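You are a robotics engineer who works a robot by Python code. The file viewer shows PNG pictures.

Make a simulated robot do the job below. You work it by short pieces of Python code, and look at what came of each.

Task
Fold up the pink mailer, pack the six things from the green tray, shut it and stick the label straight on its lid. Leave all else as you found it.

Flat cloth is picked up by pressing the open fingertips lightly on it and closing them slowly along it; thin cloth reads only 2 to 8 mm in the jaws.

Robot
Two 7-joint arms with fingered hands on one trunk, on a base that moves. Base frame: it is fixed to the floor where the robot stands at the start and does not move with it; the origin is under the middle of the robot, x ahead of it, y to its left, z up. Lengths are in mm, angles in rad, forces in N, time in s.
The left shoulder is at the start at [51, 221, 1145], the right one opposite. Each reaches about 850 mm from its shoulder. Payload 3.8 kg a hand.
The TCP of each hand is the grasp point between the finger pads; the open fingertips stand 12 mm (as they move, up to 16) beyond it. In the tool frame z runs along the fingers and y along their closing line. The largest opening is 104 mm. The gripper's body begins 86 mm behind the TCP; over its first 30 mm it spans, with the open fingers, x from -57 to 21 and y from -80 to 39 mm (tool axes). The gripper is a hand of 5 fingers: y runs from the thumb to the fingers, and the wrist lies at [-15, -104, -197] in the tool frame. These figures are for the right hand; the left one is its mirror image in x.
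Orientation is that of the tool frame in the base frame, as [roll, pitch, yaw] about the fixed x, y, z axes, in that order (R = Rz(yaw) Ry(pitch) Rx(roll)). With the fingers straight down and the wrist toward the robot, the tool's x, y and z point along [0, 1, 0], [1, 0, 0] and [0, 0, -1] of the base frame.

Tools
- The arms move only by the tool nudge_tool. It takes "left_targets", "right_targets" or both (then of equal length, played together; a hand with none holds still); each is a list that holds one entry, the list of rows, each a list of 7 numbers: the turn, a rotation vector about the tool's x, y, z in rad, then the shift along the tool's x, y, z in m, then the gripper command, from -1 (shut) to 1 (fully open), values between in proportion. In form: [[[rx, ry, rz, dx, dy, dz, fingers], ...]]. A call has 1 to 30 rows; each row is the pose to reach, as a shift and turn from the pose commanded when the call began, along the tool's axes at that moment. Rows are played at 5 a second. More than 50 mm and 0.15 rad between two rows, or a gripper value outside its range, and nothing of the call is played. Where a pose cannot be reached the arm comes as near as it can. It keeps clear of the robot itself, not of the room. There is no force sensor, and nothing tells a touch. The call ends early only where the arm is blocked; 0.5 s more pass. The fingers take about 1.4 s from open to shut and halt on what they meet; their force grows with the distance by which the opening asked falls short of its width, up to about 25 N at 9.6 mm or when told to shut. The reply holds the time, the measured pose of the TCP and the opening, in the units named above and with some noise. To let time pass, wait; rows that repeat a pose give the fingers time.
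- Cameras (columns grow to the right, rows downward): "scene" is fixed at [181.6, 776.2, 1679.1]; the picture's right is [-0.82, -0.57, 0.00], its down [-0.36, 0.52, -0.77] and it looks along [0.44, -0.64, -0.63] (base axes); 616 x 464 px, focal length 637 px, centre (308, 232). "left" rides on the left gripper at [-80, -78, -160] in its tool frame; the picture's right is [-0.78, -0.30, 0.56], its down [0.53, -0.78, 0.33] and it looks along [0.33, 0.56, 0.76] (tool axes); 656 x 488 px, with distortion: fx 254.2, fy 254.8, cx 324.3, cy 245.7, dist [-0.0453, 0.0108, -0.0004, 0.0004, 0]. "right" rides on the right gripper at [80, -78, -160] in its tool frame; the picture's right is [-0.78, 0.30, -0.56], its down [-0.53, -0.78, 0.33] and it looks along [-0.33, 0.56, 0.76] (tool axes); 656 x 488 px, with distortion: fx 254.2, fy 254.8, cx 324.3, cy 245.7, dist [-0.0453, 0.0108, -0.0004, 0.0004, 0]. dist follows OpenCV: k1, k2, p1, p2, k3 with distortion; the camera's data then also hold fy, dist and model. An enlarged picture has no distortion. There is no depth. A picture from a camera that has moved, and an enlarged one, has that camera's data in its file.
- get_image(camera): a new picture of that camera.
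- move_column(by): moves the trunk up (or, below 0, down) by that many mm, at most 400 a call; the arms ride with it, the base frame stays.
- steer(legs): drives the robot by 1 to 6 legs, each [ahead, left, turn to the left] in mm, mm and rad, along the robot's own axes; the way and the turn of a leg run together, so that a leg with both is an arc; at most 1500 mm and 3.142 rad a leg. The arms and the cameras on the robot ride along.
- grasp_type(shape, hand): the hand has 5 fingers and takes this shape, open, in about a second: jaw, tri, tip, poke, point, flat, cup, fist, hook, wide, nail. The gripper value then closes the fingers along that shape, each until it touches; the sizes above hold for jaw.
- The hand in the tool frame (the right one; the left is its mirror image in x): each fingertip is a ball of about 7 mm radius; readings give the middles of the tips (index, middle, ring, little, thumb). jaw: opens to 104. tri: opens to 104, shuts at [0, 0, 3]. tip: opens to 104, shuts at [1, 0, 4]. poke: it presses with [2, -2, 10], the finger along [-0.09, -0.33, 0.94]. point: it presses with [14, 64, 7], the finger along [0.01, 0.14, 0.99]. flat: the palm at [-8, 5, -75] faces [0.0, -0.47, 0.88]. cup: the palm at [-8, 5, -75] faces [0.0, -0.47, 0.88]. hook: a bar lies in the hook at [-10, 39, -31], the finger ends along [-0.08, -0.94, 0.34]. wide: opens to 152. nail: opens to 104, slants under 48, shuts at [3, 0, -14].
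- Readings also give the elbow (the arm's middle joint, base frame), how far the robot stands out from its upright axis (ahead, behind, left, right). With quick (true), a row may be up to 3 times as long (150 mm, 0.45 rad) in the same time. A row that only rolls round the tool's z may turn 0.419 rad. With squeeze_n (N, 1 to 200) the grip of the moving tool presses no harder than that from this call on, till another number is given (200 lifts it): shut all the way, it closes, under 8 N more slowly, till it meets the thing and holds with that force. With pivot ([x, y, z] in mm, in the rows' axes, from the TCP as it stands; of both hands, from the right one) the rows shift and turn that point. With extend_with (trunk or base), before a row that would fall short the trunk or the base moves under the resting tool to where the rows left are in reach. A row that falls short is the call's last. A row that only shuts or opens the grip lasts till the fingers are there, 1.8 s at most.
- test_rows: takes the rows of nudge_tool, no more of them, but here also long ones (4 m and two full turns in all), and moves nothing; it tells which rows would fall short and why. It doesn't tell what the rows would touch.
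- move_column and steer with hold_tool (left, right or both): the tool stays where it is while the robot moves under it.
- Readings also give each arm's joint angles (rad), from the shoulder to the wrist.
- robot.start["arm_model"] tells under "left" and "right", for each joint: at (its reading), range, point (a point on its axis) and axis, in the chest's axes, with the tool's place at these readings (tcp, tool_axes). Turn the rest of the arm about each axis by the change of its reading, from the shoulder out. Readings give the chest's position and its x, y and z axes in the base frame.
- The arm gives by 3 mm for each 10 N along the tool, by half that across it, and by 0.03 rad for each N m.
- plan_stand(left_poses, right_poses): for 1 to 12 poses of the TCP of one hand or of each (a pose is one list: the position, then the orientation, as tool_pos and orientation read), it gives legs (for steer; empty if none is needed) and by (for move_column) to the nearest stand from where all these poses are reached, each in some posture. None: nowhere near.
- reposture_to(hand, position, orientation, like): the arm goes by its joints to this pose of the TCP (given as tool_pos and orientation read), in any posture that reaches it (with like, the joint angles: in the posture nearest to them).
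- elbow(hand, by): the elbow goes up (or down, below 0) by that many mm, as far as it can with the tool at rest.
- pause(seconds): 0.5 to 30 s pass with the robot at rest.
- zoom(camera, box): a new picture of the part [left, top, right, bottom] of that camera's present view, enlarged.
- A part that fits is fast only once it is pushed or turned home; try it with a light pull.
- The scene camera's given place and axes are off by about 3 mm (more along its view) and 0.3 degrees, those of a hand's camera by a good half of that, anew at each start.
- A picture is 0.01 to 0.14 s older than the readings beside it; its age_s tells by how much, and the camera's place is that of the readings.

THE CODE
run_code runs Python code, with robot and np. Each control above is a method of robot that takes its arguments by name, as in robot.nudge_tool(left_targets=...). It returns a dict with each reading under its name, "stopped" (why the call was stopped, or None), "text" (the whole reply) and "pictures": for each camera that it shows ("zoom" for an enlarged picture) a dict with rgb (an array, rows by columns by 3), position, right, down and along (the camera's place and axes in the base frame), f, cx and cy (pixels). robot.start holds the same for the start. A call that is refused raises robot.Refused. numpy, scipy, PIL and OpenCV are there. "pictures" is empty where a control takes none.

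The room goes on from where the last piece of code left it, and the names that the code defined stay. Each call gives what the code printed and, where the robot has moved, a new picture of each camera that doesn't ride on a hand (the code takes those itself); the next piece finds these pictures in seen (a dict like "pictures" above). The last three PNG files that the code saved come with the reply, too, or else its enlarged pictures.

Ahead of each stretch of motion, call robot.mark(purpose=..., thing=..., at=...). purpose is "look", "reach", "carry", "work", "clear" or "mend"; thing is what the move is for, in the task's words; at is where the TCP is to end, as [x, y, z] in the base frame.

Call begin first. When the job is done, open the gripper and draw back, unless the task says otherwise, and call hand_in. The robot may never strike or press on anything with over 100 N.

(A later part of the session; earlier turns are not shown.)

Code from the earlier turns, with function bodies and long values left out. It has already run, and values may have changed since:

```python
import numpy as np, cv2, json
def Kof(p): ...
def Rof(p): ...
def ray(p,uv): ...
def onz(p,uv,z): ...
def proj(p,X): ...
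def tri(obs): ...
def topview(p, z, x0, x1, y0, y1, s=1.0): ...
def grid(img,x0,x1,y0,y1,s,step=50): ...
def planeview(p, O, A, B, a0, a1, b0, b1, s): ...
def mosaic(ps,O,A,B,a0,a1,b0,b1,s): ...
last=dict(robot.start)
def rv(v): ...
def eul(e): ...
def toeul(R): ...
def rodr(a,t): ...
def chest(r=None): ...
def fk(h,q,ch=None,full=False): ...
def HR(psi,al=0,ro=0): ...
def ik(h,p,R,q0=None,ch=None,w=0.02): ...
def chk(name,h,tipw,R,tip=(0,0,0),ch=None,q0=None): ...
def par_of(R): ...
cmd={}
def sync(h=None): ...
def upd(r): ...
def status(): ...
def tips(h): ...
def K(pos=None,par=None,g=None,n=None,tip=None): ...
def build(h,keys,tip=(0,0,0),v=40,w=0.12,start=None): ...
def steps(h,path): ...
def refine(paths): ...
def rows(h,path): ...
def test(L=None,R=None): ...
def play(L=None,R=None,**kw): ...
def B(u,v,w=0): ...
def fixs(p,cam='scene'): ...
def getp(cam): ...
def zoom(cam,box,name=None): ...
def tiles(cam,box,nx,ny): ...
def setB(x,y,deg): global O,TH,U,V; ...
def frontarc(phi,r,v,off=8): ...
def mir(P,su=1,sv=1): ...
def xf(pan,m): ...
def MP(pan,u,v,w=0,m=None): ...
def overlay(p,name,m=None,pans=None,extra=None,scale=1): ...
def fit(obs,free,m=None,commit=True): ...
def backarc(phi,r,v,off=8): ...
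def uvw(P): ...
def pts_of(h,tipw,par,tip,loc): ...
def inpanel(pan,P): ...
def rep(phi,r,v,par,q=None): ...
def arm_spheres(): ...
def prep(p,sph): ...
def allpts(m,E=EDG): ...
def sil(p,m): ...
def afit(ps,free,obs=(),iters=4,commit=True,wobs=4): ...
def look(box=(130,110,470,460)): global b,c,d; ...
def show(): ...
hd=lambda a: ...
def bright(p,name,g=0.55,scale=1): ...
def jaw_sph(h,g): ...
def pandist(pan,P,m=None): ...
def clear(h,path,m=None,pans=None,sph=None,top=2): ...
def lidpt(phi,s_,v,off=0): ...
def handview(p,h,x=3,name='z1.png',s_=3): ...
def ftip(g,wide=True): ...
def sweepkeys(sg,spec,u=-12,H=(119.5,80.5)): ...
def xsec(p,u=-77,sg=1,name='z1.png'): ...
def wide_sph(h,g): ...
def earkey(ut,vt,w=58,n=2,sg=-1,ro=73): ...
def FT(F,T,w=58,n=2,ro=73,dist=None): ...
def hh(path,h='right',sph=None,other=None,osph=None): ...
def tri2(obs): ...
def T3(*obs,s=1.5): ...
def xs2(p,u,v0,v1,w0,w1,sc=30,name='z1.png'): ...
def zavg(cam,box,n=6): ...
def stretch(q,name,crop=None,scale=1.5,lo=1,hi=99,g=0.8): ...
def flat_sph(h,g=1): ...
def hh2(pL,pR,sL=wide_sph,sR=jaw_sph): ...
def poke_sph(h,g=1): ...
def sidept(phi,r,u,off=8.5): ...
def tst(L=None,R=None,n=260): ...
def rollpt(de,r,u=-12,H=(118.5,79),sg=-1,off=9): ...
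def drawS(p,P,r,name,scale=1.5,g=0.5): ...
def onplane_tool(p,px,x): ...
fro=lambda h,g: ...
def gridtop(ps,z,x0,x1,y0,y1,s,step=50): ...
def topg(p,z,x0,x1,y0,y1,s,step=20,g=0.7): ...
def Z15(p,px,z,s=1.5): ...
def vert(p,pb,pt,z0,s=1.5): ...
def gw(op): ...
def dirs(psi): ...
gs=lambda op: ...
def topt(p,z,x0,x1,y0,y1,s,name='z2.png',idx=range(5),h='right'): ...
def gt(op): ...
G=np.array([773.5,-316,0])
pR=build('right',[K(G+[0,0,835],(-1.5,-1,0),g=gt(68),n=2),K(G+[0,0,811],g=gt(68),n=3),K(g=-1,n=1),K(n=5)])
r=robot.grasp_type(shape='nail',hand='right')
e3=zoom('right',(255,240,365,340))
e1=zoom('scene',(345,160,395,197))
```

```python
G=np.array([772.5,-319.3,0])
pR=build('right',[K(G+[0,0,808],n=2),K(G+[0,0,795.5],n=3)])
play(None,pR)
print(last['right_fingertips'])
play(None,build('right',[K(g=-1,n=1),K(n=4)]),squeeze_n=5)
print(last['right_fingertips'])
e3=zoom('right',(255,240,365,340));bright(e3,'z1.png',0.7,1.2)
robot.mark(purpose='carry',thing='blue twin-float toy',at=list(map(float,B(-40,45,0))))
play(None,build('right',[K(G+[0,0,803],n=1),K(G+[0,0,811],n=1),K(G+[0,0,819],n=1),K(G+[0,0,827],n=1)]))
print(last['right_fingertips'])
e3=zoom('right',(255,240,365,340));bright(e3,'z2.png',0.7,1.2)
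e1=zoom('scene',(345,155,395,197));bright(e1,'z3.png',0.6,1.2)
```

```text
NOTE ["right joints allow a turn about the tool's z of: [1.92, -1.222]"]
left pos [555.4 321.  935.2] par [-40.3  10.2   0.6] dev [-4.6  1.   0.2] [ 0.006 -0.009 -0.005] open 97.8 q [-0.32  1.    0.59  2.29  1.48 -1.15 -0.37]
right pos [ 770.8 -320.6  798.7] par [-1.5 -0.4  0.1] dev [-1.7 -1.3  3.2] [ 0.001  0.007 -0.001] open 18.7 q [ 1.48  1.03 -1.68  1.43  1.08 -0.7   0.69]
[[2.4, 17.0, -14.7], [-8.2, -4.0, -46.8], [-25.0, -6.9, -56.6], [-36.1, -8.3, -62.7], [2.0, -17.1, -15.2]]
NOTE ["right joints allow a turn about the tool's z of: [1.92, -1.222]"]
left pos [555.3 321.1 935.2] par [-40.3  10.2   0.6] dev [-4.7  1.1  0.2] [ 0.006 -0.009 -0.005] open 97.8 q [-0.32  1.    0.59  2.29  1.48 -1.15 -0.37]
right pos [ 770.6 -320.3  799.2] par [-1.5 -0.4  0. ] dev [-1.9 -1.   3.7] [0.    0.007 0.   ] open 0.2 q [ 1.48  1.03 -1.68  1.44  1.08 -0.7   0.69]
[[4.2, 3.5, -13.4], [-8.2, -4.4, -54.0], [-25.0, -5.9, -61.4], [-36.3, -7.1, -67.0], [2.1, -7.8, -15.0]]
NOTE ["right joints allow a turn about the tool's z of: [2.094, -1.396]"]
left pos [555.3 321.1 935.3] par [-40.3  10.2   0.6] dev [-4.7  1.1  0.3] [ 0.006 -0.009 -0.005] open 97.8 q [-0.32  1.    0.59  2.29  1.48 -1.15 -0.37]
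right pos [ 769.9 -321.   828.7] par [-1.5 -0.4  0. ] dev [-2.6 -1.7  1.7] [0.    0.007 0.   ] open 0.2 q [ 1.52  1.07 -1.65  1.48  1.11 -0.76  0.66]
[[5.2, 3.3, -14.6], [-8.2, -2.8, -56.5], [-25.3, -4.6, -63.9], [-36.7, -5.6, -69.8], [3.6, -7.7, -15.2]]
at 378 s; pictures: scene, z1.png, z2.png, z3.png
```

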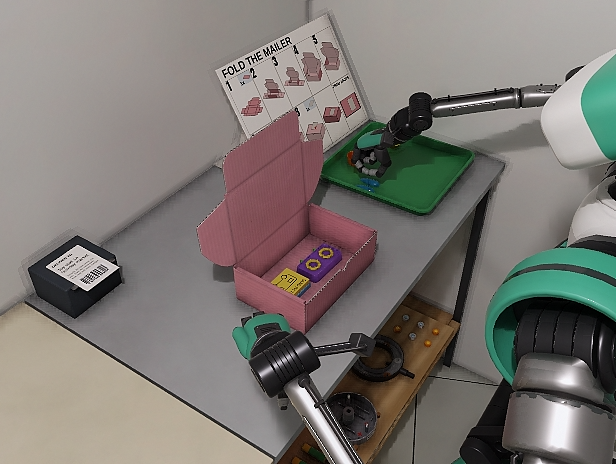

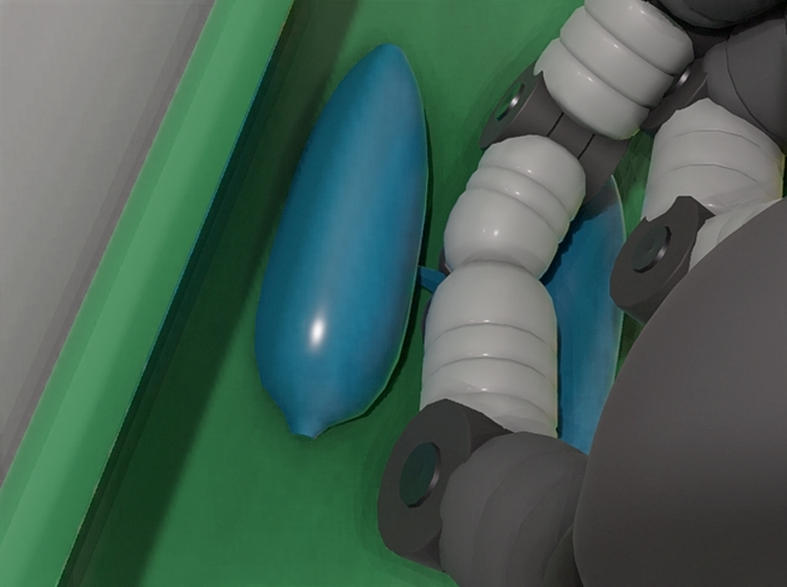

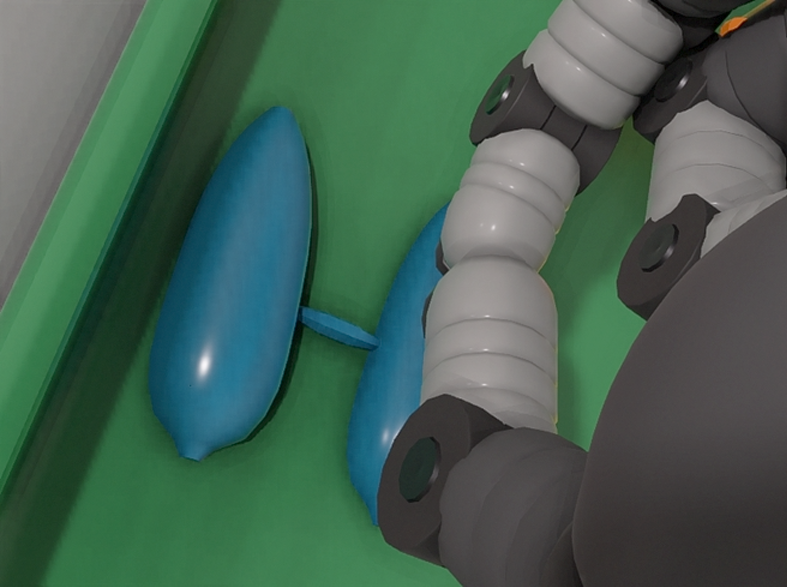

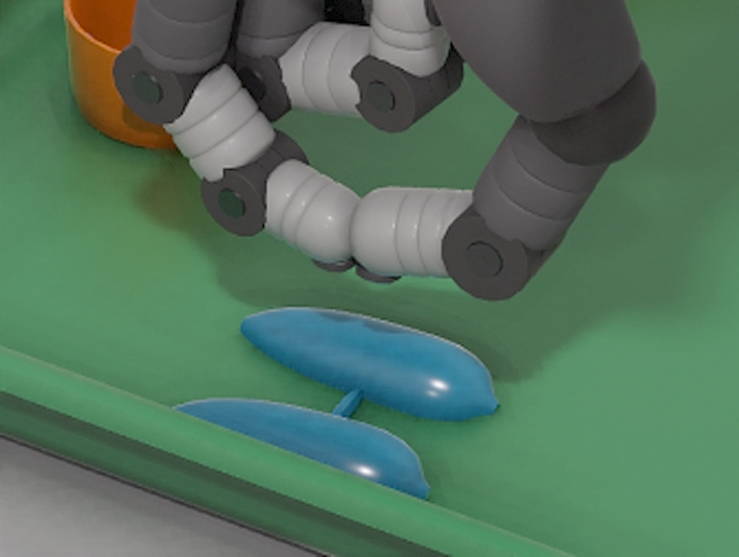

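```python
e3=zoom('right',(255,245,325,330));bright(e3,'z1.png',0.7,1.5)
e1=zavg('scene',(350,172,382,196),4);stretch(e1,'z2.png',g=0.7)
c=getp('left');print(proj(c,[[770,-319,808]]),c['position'])
```

```text
[[431.374  21.663]] [ 423.4  324.5 1078.5]
at 378 s; pictures: z1.png, z2.png
```

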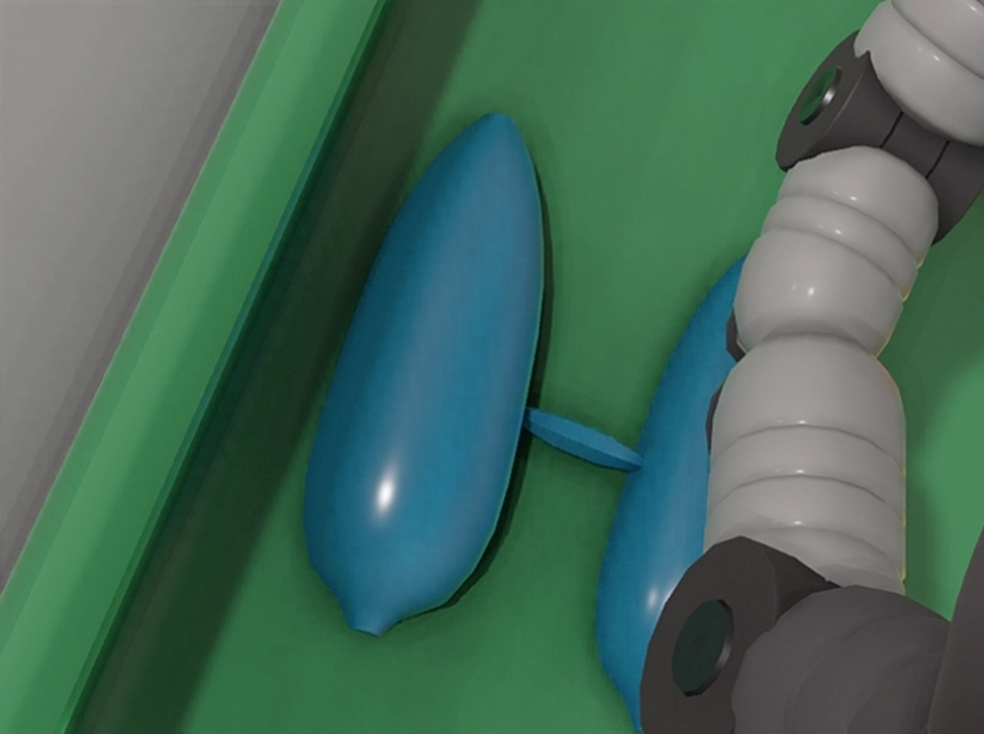

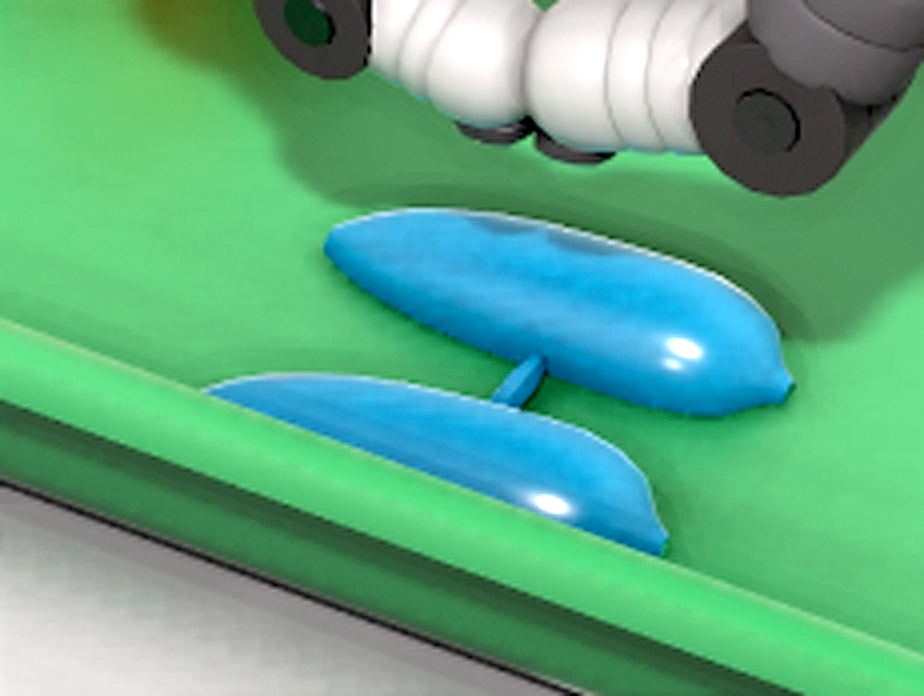

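```python
G=np.array([774,-336,0])
play(None,build('right',[K(G+[0,0,824],g=gt(55),n=3),K(n=3)]))
print(last['right_fingertips'],last['right_opening'])
e3=zoom('right',(245,225,375,355));bright(e3,'z1.png',0.7,1.2)
e1=zoom('scene',(340,155,405,203));bright(e1,'z2.png',0.6,1.5)
topt(e3,805.5,725,825,-365,-275,7,'z3.png',idx=(0,4));print(tips('right').round(1))
```

```text
NOTE ["right joints allow a turn about the tool's z of: [1.92, -1.222]"]
left pos [555.4 321.  935.2] par [-40.3  10.2   0.6] dev [-4.6  1.   0.2] [ 0.006 -0.009 -0.005] open 97.8 q [-0.32  1.    0.59  2.29  1.48 -1.15 -0.37]
right pos [ 771.7 -336.6  824.7] par [-1.5 -0.4  0. ] dev [-2.3 -0.6  0.7] [0.    0.007 0.   ] open 54.6 q [ 1.51  1.08 -1.65  1.44  1.15 -0.74  0.6 ]
[[-0.2, 33.9, -8.9], [-9.5, -3.8, -48.0], [-24.6, -6.9, -55.0], [-35.8, -7.9, -62.0], [-0.5, -34.4, -9.9]] 54.6
[[ 805.6 -337.7  833.4]
 [ 768.  -346.   872.7]
 [ 764.5 -361.   879.7]
 [ 763.3 -372.2  886.8]
 [ 737.4 -336.2  834.8]]
at 379 s; pictures: scene, z1.png, z2.png, z3.png
```

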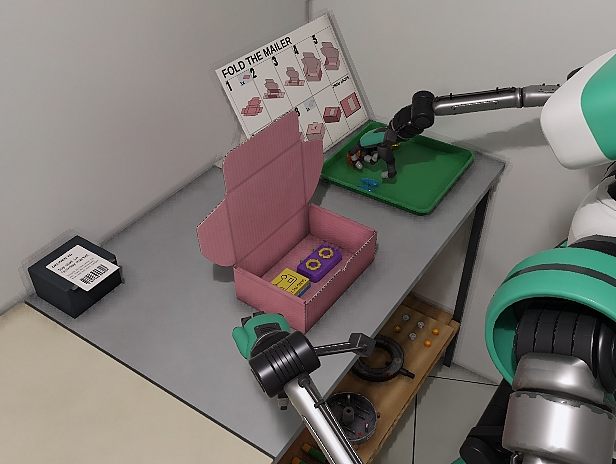

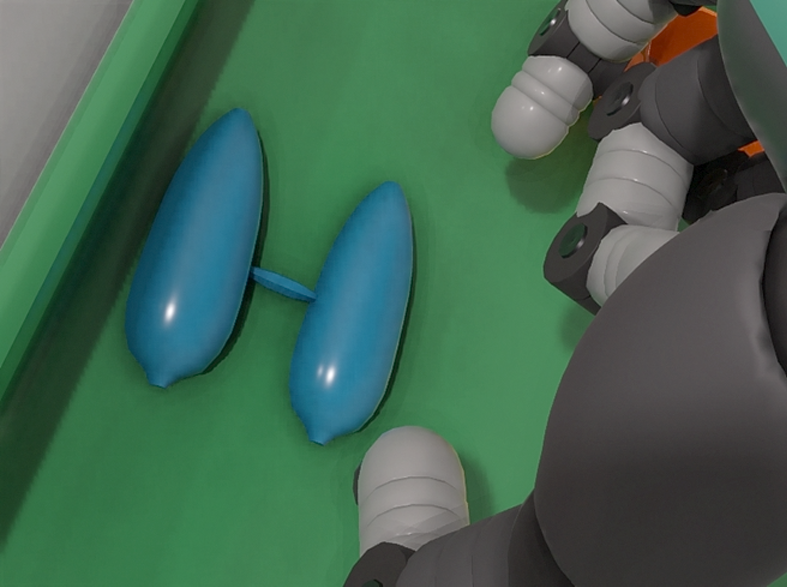

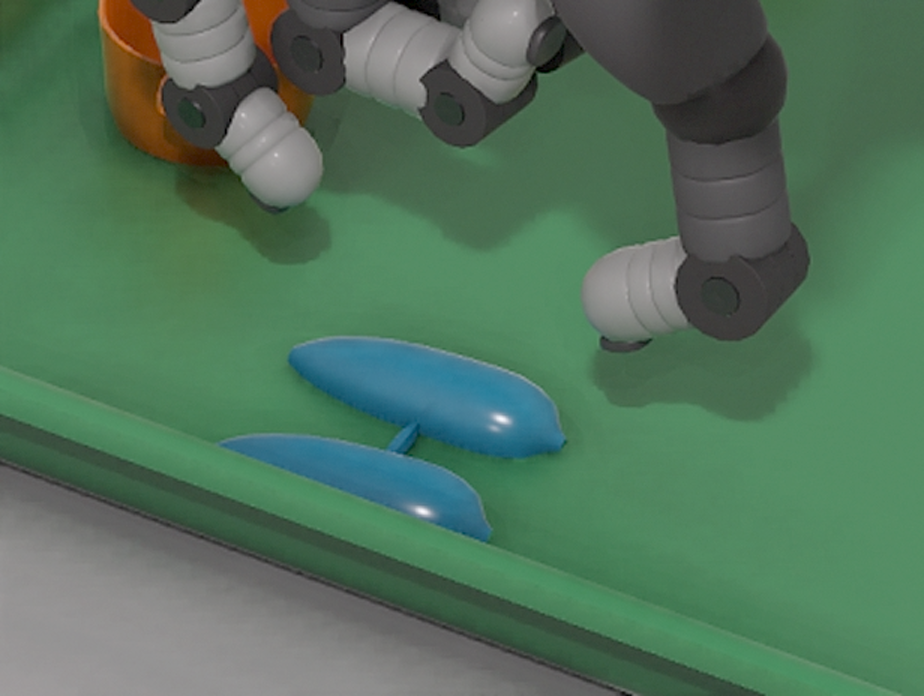

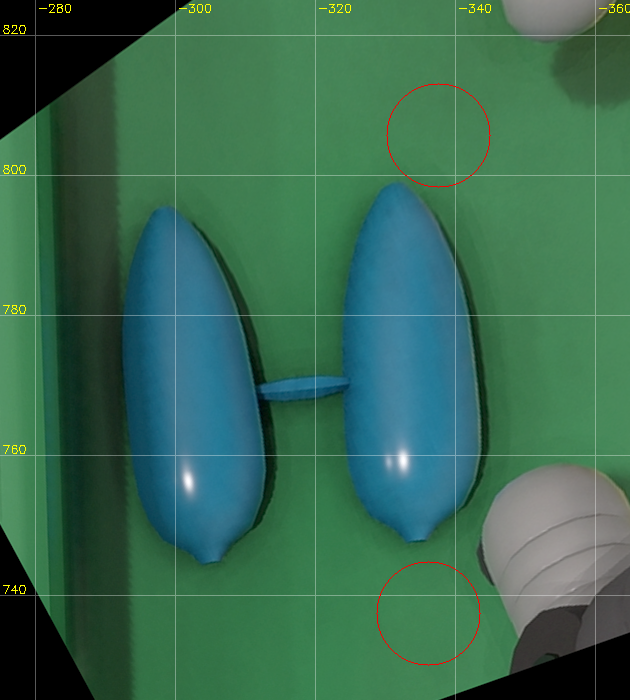

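```python
G=np.array([774.6,-332.6,0])
play(None,build('right',[K(G+[0,0,812],(3,0,0),g=gt(49),n=2),K(G+[0,0,796.5],n=3)]))
print(last['right_fingertips'])
e3=zoom('right',(245,225,375,355));bright(e3,'z1.png',0.7,1.2)
play(None,build('right',[K(G+[0,0,795.5],g=-1,n=1),K(n=6)]),squeeze_n=5)
print(last['right_fingertips'])
e3=zoom('right',(245,225,375,355));bright(e3,'z2.png',0.7,1.2)
e1=zoom('scene',(345,160,400,201));bright(e1,'z3.png',0.6,1.5)
```

```text
NOTE ["right joints allow a turn about the tool's z of: [2.094, -1.222]"]
left pos [555.4 321.  935.2] par [-40.3  10.2   0.6] dev [-4.6  1.   0.2] [ 0.006 -0.009 -0.005] open 97.8 q [-0.32  1.    0.6   2.29  1.48 -1.16 -0.36]
right pos [ 770.8 -332.2  799.3] par [ 2.9 -0.1  0. ] dev [-3.8  0.4  2.8] [-0.     0.002 -0.001] open 49.8 q [ 1.51  1.05 -1.72  1.4   1.22 -0.64  0.5 ]
[[1.3, 30.9, -13.4], [-9.3, -4.8, -48.5], [-25.6, -7.1, -56.0], [-35.8, -7.9, -62.0], [-0.3, -32.0, -12.3]]
NOTE ["right joints allow a turn about the tool's z of: [1.92, -1.222]"]
left pos [554.8 320.6 935.5] par [-40.3  10.2   0.6] dev [-5.2  0.6  0.5] [ 0.006 -0.009 -0.005] open 97.8 q [-0.32  1.    0.6   2.29  1.48 -1.16 -0.36]
right pos [ 770.7 -334.1  801.8] par [2.9 0.2 0.2] dev [-3.9 -1.5  6.3] [ 0.003 -0.003 -0.001] open 30.3 q [ 1.51  1.06 -1.71  1.4   1.21 -0.64  0.5 ]
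[[2.5, 19.0, -15.5], [-9.0, -3.0, -56.9], [-25.5, -4.4, -64.2], [-36.2, -6.3, -68.9], [2.1, -21.8, -15.9]]
at 383 s; pictures: scene, z1.png, z2.png, z3.png
```

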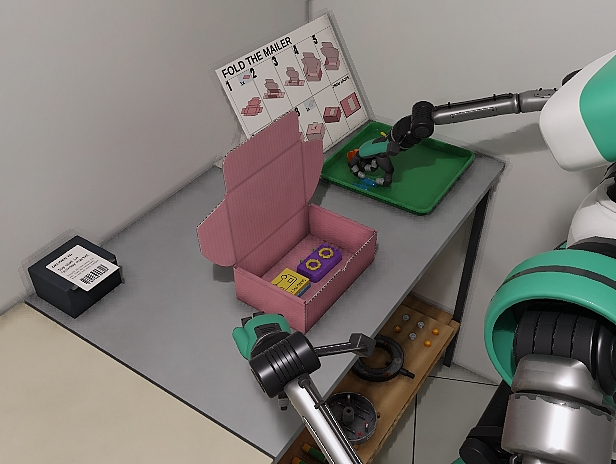

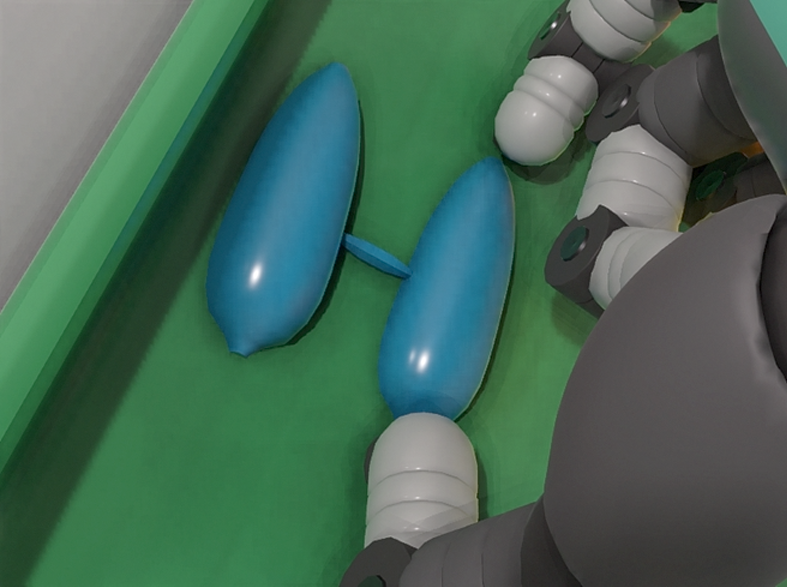

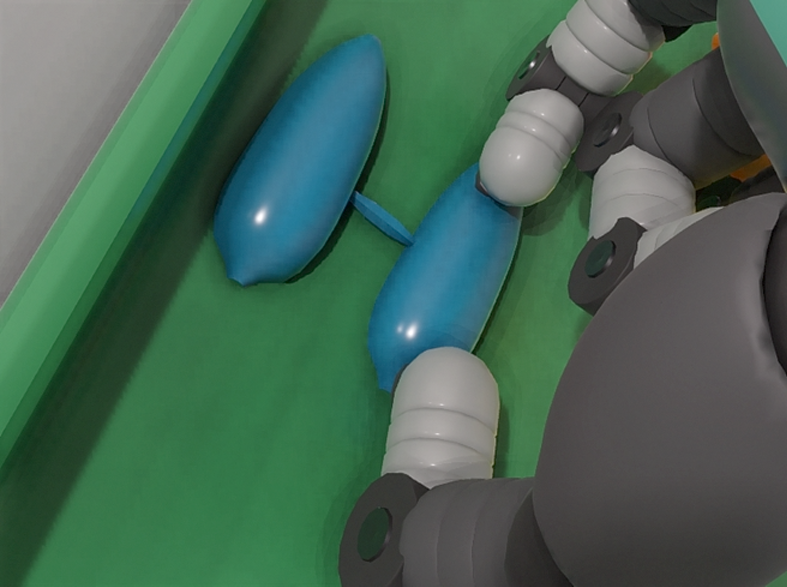

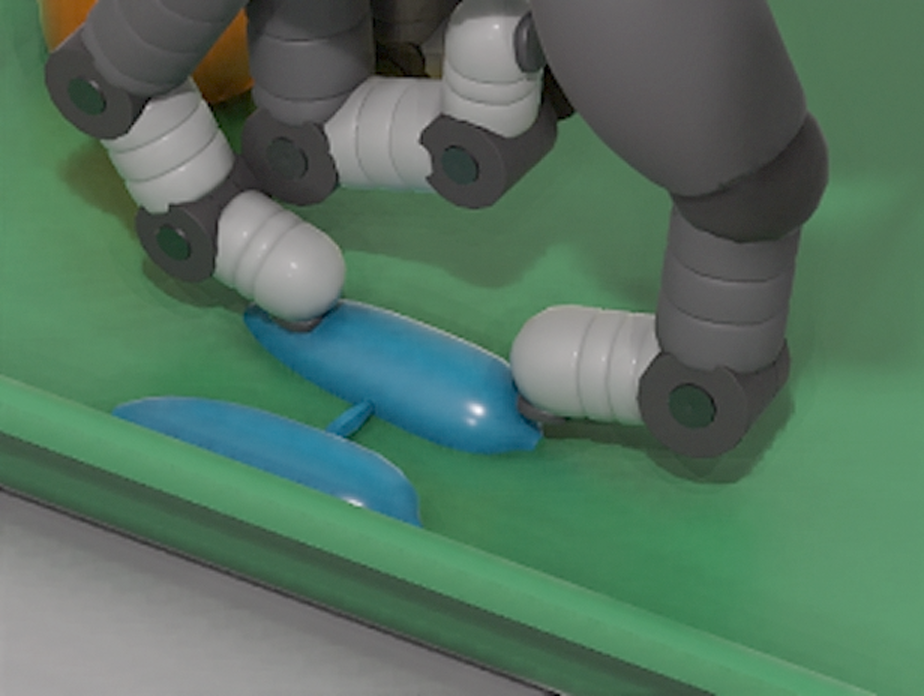

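```python
robot.mark(purpose='mend',thing='blue twin-float toy',at=list(map(float,G+[-25,-38,800])))
play(None,build('right',[K(G+[0,0,798.5],n=1),K(G+[-25,-38,798.5],(12,0,0),n=6)]))
print(last['right_fingertips'])
e3=zoom('right',(225,205,395,375));topt(e3,805.5,700,820,-410,-275,5.5,'z1.png',idx=(0,4))
```

```text
NOTE ["right joints allow a turn about the tool's z of: [2.443, -1.047]"]
left pos [555.1 320.3 935.5] par [-40.3  10.2   0.6] dev [-4.9  0.3  0.5] [ 0.006 -0.009 -0.005] open 97.8 q [-0.32  1.    0.6   2.29  1.48 -1.16 -0.36]
right pos [ 748.3 -373.5  801.4] par [12.1 -0.1 -0.3] dev [-1.3 -2.9  2.9] [-0.005  0.001  0.002] open 12.8 q [ 1.48  1.16 -1.67  1.39  1.49 -0.59  0.05]
[[4.0, 10.7, -16.0], [-8.0, -2.7, -56.4], [-24.8, -5.5, -63.2], [-37.5, -5.5, -67.2], [2.8, -11.1, -17.0]]
at 385 s; pictures: scene, z1.png
```

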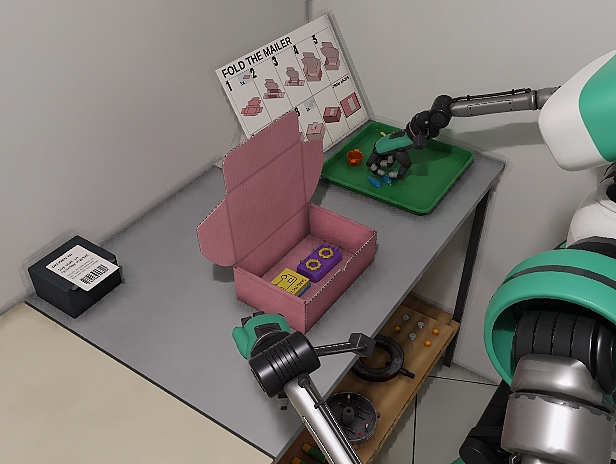

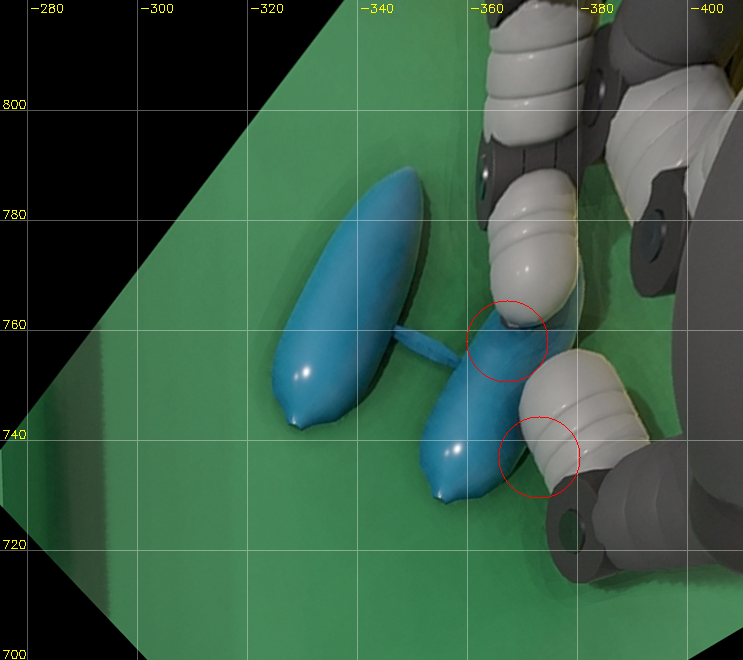

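```python
G=np.array([757,-352,0]);c0=cmd['right']
pR=build('right',[K(c0['p']+[0,0,14],g=gt(24),n=2),K(G+[0,-4,836],(30,0,0),g=gt(60),n=3),K(G+[2,1,842],(66,0,0),g=0.7,n=5)])
print(tst(None,pR+build('right',[K(G+[2,1,808],n=2)],start=pR[-1])))
robot.mark(purpose='reach',thing='blue twin-float toy',at=list(map(float,G+[0,0,812])))
play(None,pR)
upd(robot.grasp_type(shape='tip',hand='right'));cmd['right']['g']=1
e3=zoom('right',(205,185,415,395));topt(e3,805.5,690,830,-420,-280,5,'z1.png',idx=(0,4))
e1=zoom('scene',(345,150,415,202));topt(e1,805.5,690,830,-420,-280,5,'z2.png',idx=(0,4));print(tips('right').round(1))
```

```text
every row is in reach
NOTE ["right joints allow a turn about the tool's z of: [3.316, -0.175]"]
left pos [556.8 320.2 935.1] par [-40.3  10.2   0.6] dev [-3.2  0.2  0.1] [ 0.006 -0.009 -0.005] open 97.8 q [-0.32  1.    0.6   2.29  1.48 -1.16 -0.36]
right pos [ 757.8 -351.5  843.3] par [65.9  0.2 -0.2] dev [-1.2 -0.5  1.3] [ 0.002 -0.005 -0.002] open 87.2 q [ 1.43  0.87 -1.39  0.81  2.11 -1.24 -1.38]
[[ 781.7 -299.1  842. ]
 [ 763.8 -359.6  890.2]
 [ 777.6 -368.4  898.5]
 [ 787.  -373.9  905.4]
 [ 732.9 -406.3  841.5]]
at 389 s; pictures: scene, z1.png, z2.png
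```

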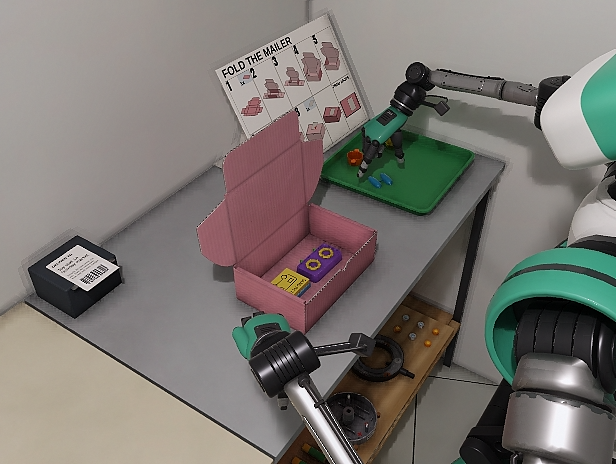

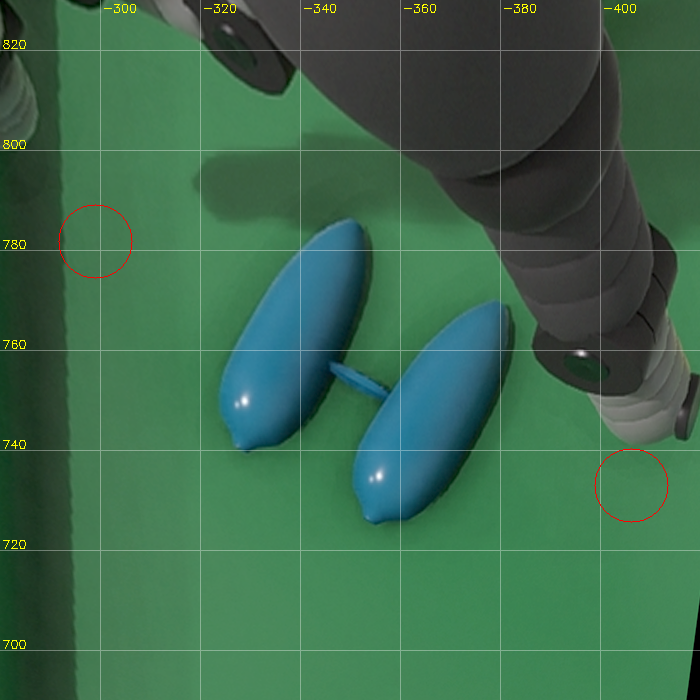

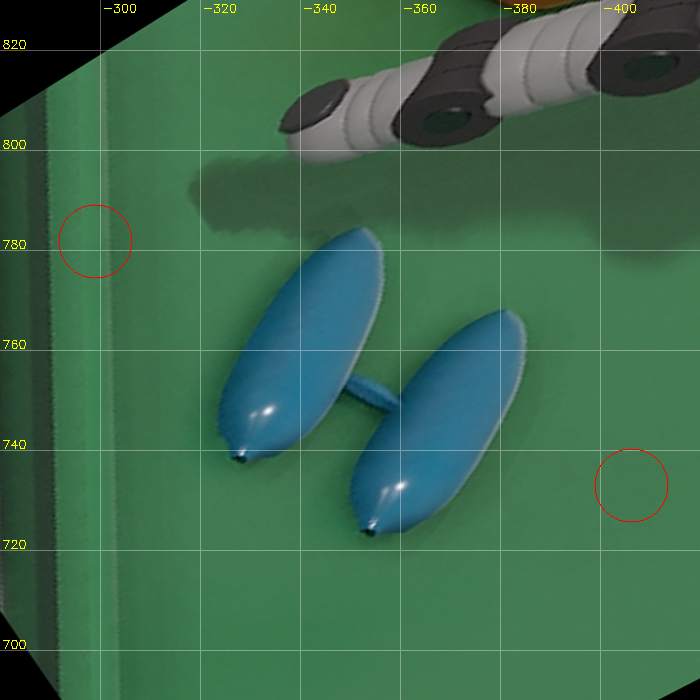

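```python
G=np.array([753.5,-351,0])
play(None,build('right',[K(G+[0,0,826],(62,1.5,0),g=gt(58),n=3),K(G+[0,0,815],n=2),K(G+[0,0,807.5],n=2)]))
print(last['right_fingertips'],tips('right')[[0,4]].round(1))
play(None,build('right',[K(g=-1,n=1),K(n=5)]),squeeze_n=14)
print(last['right_fingertips'],tips('right')[[0,4]].round(1))
e3=zoom('right',(245,225,375,355));bright(e3,'z2.png',0.7,1.2)
e1=zoom('scene',(355,160,405,197));bright(e1,'z3.png',0.6,1.2)
```

```text
NOTE ["right joints allow a turn about the tool's z of: [0.698, -0.175]"]
left pos [555.6 321.4 935.6] par [-40.3  10.3   0.6] dev [-4.4  1.4  0.6] [ 0.004 -0.01  -0.005] open 97.8 q [-0.32  1.    0.59  2.28  1.48 -1.15 -0.37]
right pos [ 750.8 -349.3  814.9] par [61.5  1.3 -0.3] dev [-2.7  1.7  7.4] [-0.006 -0.004 -0.008] open 56.7 q [ 1.38  0.9  -1.42  0.86  2.16 -1.12 -1.36]
[[-0.6, 36.0, 4.0], [-8.9, -4.4, -46.9], [-25.1, -6.7, -55.2], [-36.0, -7.8, -62.0], [0.0, -37.2, 2.7]] [[ 768.5 -317.9  811.7]
 [ 733.1 -382.   811.4]]
NOTE ["right joints allow a turn about the tool's z of: [0.698, -0.175]"]
left pos [555.6 321.  935.9] par [-40.3  10.2   0.5] dev [-4.4  1.   0.9] [ 0.004 -0.009 -0.005] open 97.8 q [-0.32  1.    0.59  2.29  1.48 -1.15 -0.37]
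right pos [ 751.1 -352.2  815.7] par [61.5  1.1 -0.3] dev [-2.4 -1.2  8.2] [-0.01  -0.002 -0.009] open 36.9 q [ 1.38  0.91 -1.42  0.86  2.15 -1.12 -1.35]
[[1.3, 18.3, 3.4], [-8.2, -3.8, -50.8], [-25.3, -5.5, -59.4], [-36.1, -6.7, -65.9], [-0.1, -34.3, 3.1]] [[ 758.7 -335.5  812.6]
 [ 734.9 -382.3  812. ]]
at 395 s; pictures: scene, z2.png, z3.png
```

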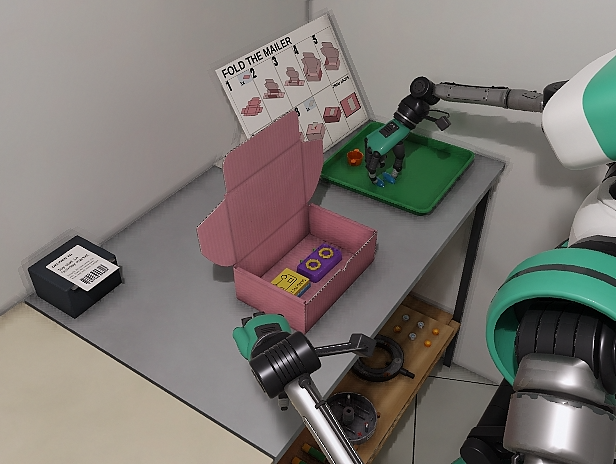

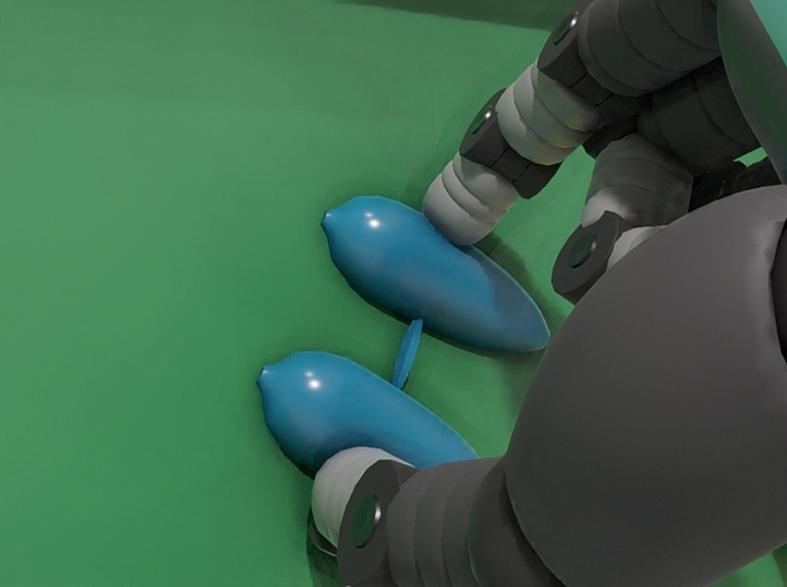

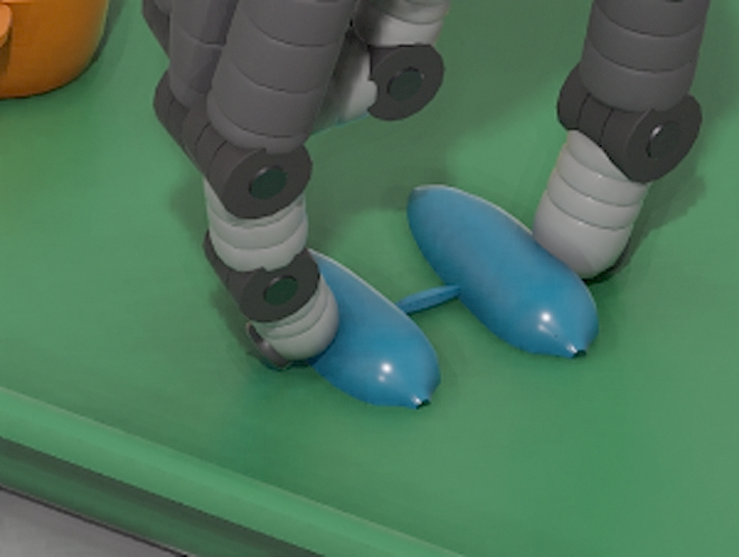

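```python
robot.mark(purpose='carry',thing='blue twin-float toy',at=list(map(float,B(-40,45,10))))
play(None,build('right',[K(G+[0,0,815],n=1),K(G+[0,0,822],n=1),K(G+[0,0,832],n=1)]))
print(last['right_fingertips'],tips('right')[[0,4]].round(1))
e3=zoom('right',(245,225,375,355));bright(e3,'z2.png',0.7,1.2)
e1=zoom('scene',(355,155,405,197));bright(e1,'z3.png',0.6,1.2)
```

```text
NOTE ["right joints allow a turn about the tool's z of: [3.316, -0.349]"]
left pos [556.6 320.2 936.5] par [-40.3  10.2   0.5] dev [-3.4  0.2  1.5] [ 0.004 -0.009 -0.005] open 97.8 q [-0.32  1.    0.59  2.29  1.48 -1.15 -0.37]
right pos [ 749.9 -351.8  833.5] par [61.7  1.4 -0.1] dev [-3.6 -0.8  1.5] [-0.002 -0.    -0.005] open 19.2 q [ 1.4   0.94 -1.41  0.91  2.14 -1.14 -1.32]
[[0.4, 10.4, 4.0], [-7.4, -4.2, -49.3], [-23.4, -7.0, -58.4], [-35.8, -7.8, -63.9], [-0.1, -20.7, 1.9]] [[ 754.5 -342.4  829.8]
 [ 740.2 -370.   831.1]]
at 397 s; pictures: scene, z2.png, z3.png
```

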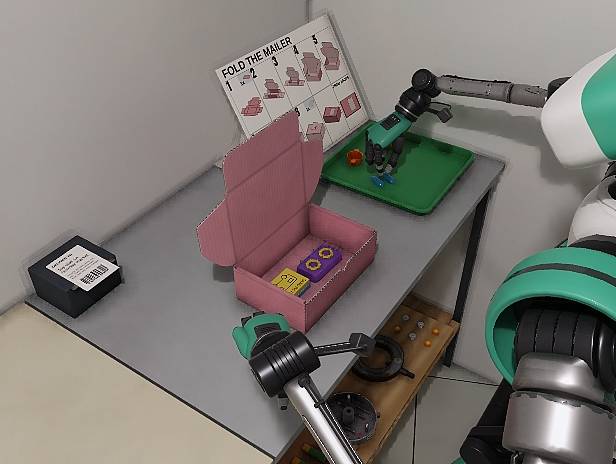

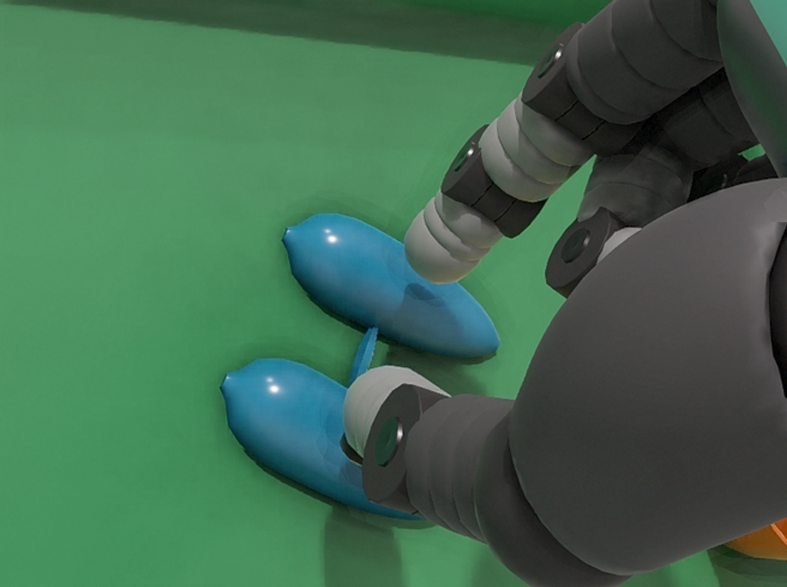

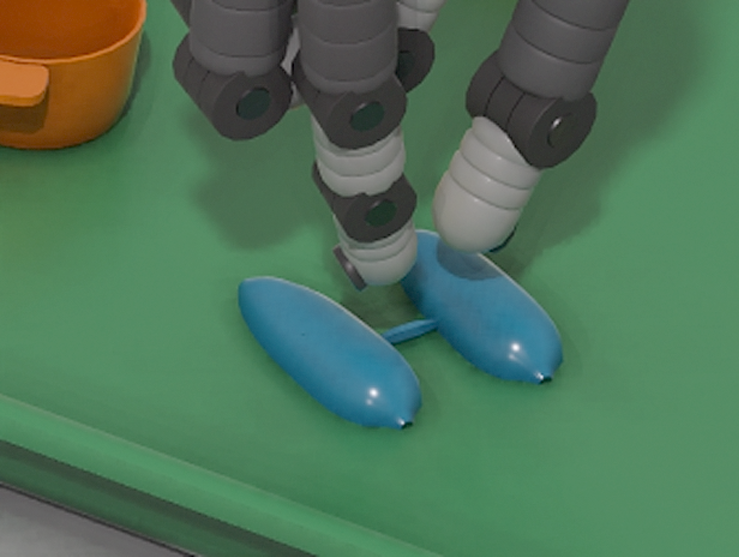

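```python
robot.mark(purpose='mend',thing='blue twin-float toy',at=list(map(float,G+[0,0,800])))
upd(robot.grasp_type(shape='nail',hand='right'));cmd['right']['g']=1
play(None,build('right',[K(G+[-2,-4,822],(62,0,0),g=gt(48),n=3),K(n=2)]))
print(last['right_fingertips'],tips('right')[[0,4]].round(1))
e3=zoom('right',(225,205,395,375));topt(e3,805.5,700,810,-410,-300,6.5,'z1.png',idx=(0,4))
e1=zoom('scene',(355,155,410,197));topt(e1,805.5,700,810,-410,-300,6.5,'z2.png',idx=(0,4));bright(e1,'z3.png',0.6,1.5)
```

```text
NOTE ["right joints allow a turn about the tool's z of: [3.316, -0.349]"]
left pos [556.6 320.2 936.3] par [-40.3  10.2   0.5] dev [-3.4  0.2  1.3] [ 0.004 -0.009 -0.005] open 97.8 q [-0.32  1.    0.59  2.29  1.48 -1.15 -0.37]
right pos [ 749.  -355.3  823.6] par [61.7 -0.1  0.1] dev [-2.5 -0.3  1.6] [-0.     0.003 -0.005] open 52.3 q [ 1.4   0.92 -1.42  0.88  2.12 -1.15 -1.32]
[[1.0, 30.1, -11.2], [-8.6, -4.1, -48.1], [-25.6, -7.0, -55.8], [-35.1, -7.9, -61.8], [0.2, -32.2, -11.4]] [[ 762.4 -328.3  834.8]
 [ 733.6 -383.6  835.1]]
at 399 s; pictures: scene, z1.png, z2.png, z3.png
```

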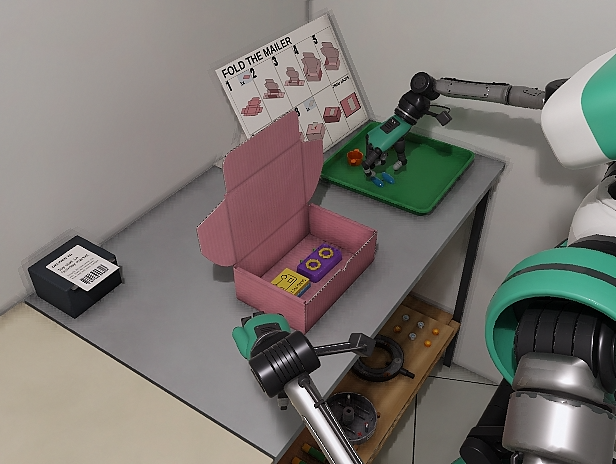

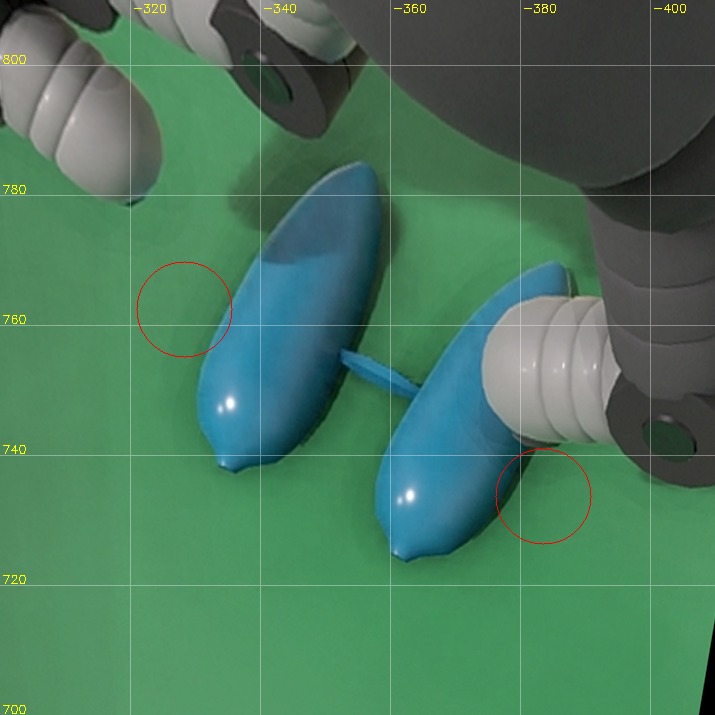

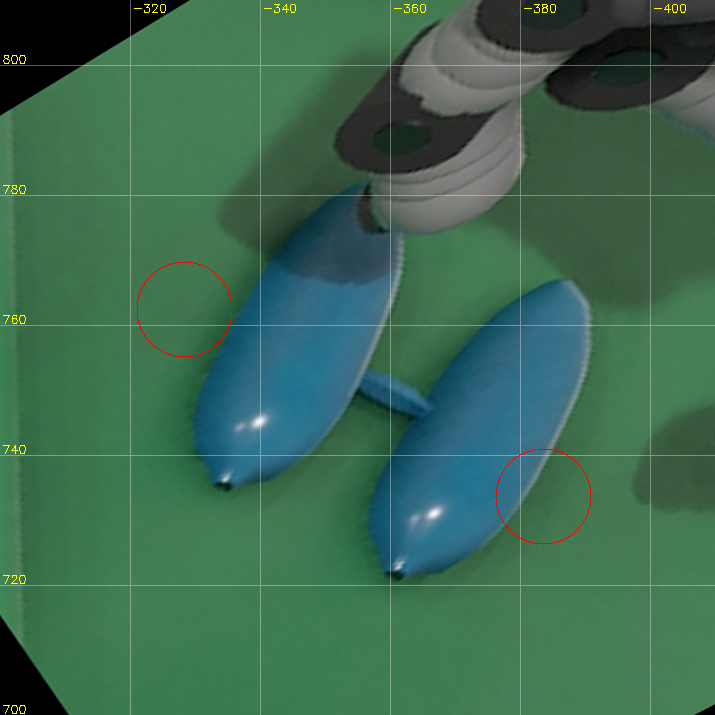

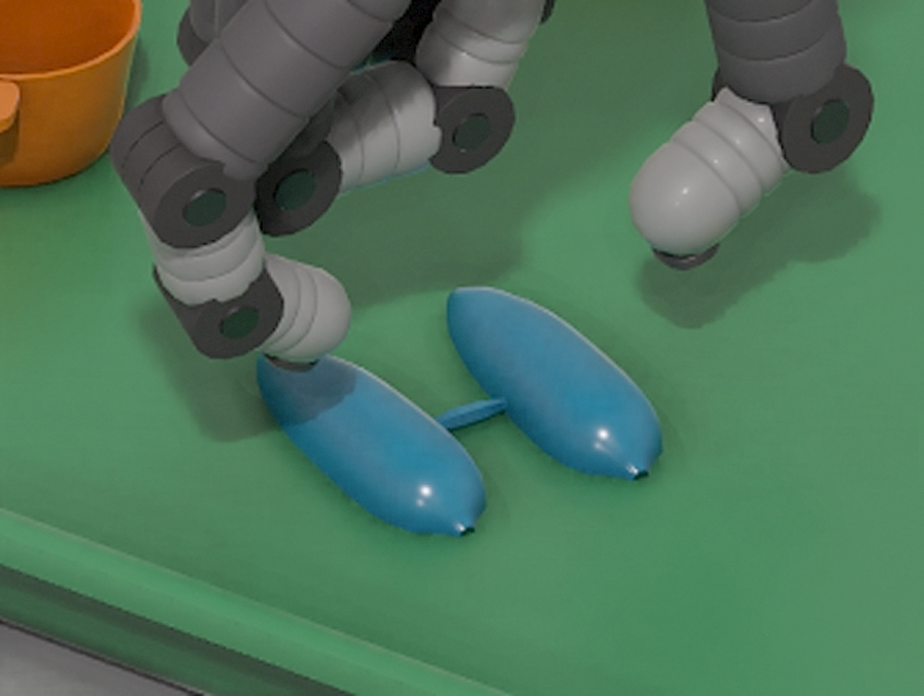

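```python
G=cmd['right']['p']*[1,1,0]+[2.3,-2.3,0]
play(None,build('right',[K(G+[0,0,810],(64,0,0),n=2),K(G+[0,0,795.5],n=3)]))
print(last['right_fingertips'],tips('right')[[0,4]].round(1))
e1=zoom('scene',(355,160,410,202));bright(e1,'z1.png',0.6,1.2)
play(None,build('right',[K(g=-1,n=1),K(n=4)]),squeeze_n=5)
print(last['right_fingertips'],tips('right')[[0,4]].round(1))
e3=zoom('right',(245,225,375,355));bright(e3,'z2.png',0.7,1.2)
e1=zoom('scene',(355,160,410,202));bright(e1,'z3.png',0.6,1.5)
```

```text
NOTE ["right joints allow a turn about the tool's z of: [0.698, -0.175]"]
left pos [556.5 320.3 936.3] par [-40.3  10.2   0.5] dev [-3.5  0.3  1.3] [ 0.004 -0.009 -0.005] open 97.8 q [-0.32  1.    0.59  2.29  1.48 -1.15 -0.37]
right pos [ 749.3 -358.5  797.6] par [64. -0.  0.] dev [-4.5 -1.2  2.1] [-0.001  0.    -0.001] open 48.8 q [ 1.35  0.84 -1.39  0.74  2.14 -1.18 -1.44]
[[2.0, 31.1, -13.3], [-9.0, -4.2, -47.4], [-25.1, -6.6, -55.0], [-36.7, -7.5, -61.0], [0.7, -32.1, -14.5]] [[ 761.2 -329.7  810.9]
 [ 734.6 -387.   812.1]]
NOTE ["right joints allow a turn about the tool's z of: [0.698, -0.175]"]
left pos [556.5 320.4 936.2] par [-40.3  10.2   0.5] dev [-3.5  0.4  1.2] [ 0.004 -0.009 -0.005] open 97.8 q [-0.32  1.    0.59  2.29  1.48 -1.15 -0.37]
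right pos [ 751.6 -358.2  797.5] par [64. -0.  0.] dev [-2.2 -0.9  2. ] [-0.001  0.    -0.001] open 42.0 q [ 1.35  0.84 -1.39  0.74  2.14 -1.18 -1.44]
[[0.3, 27.4, -13.6], [-8.4, -2.5, -57.2], [-25.4, -6.2, -63.6], [-36.3, -7.0, -68.8], [0.0, -28.7, -14.7]] [[ 763.4 -333.4  811.1]
 [ 739.  -384.   812.2]]
at 403 s; pictures: scene, z1.png, z2.png, z3.png
```

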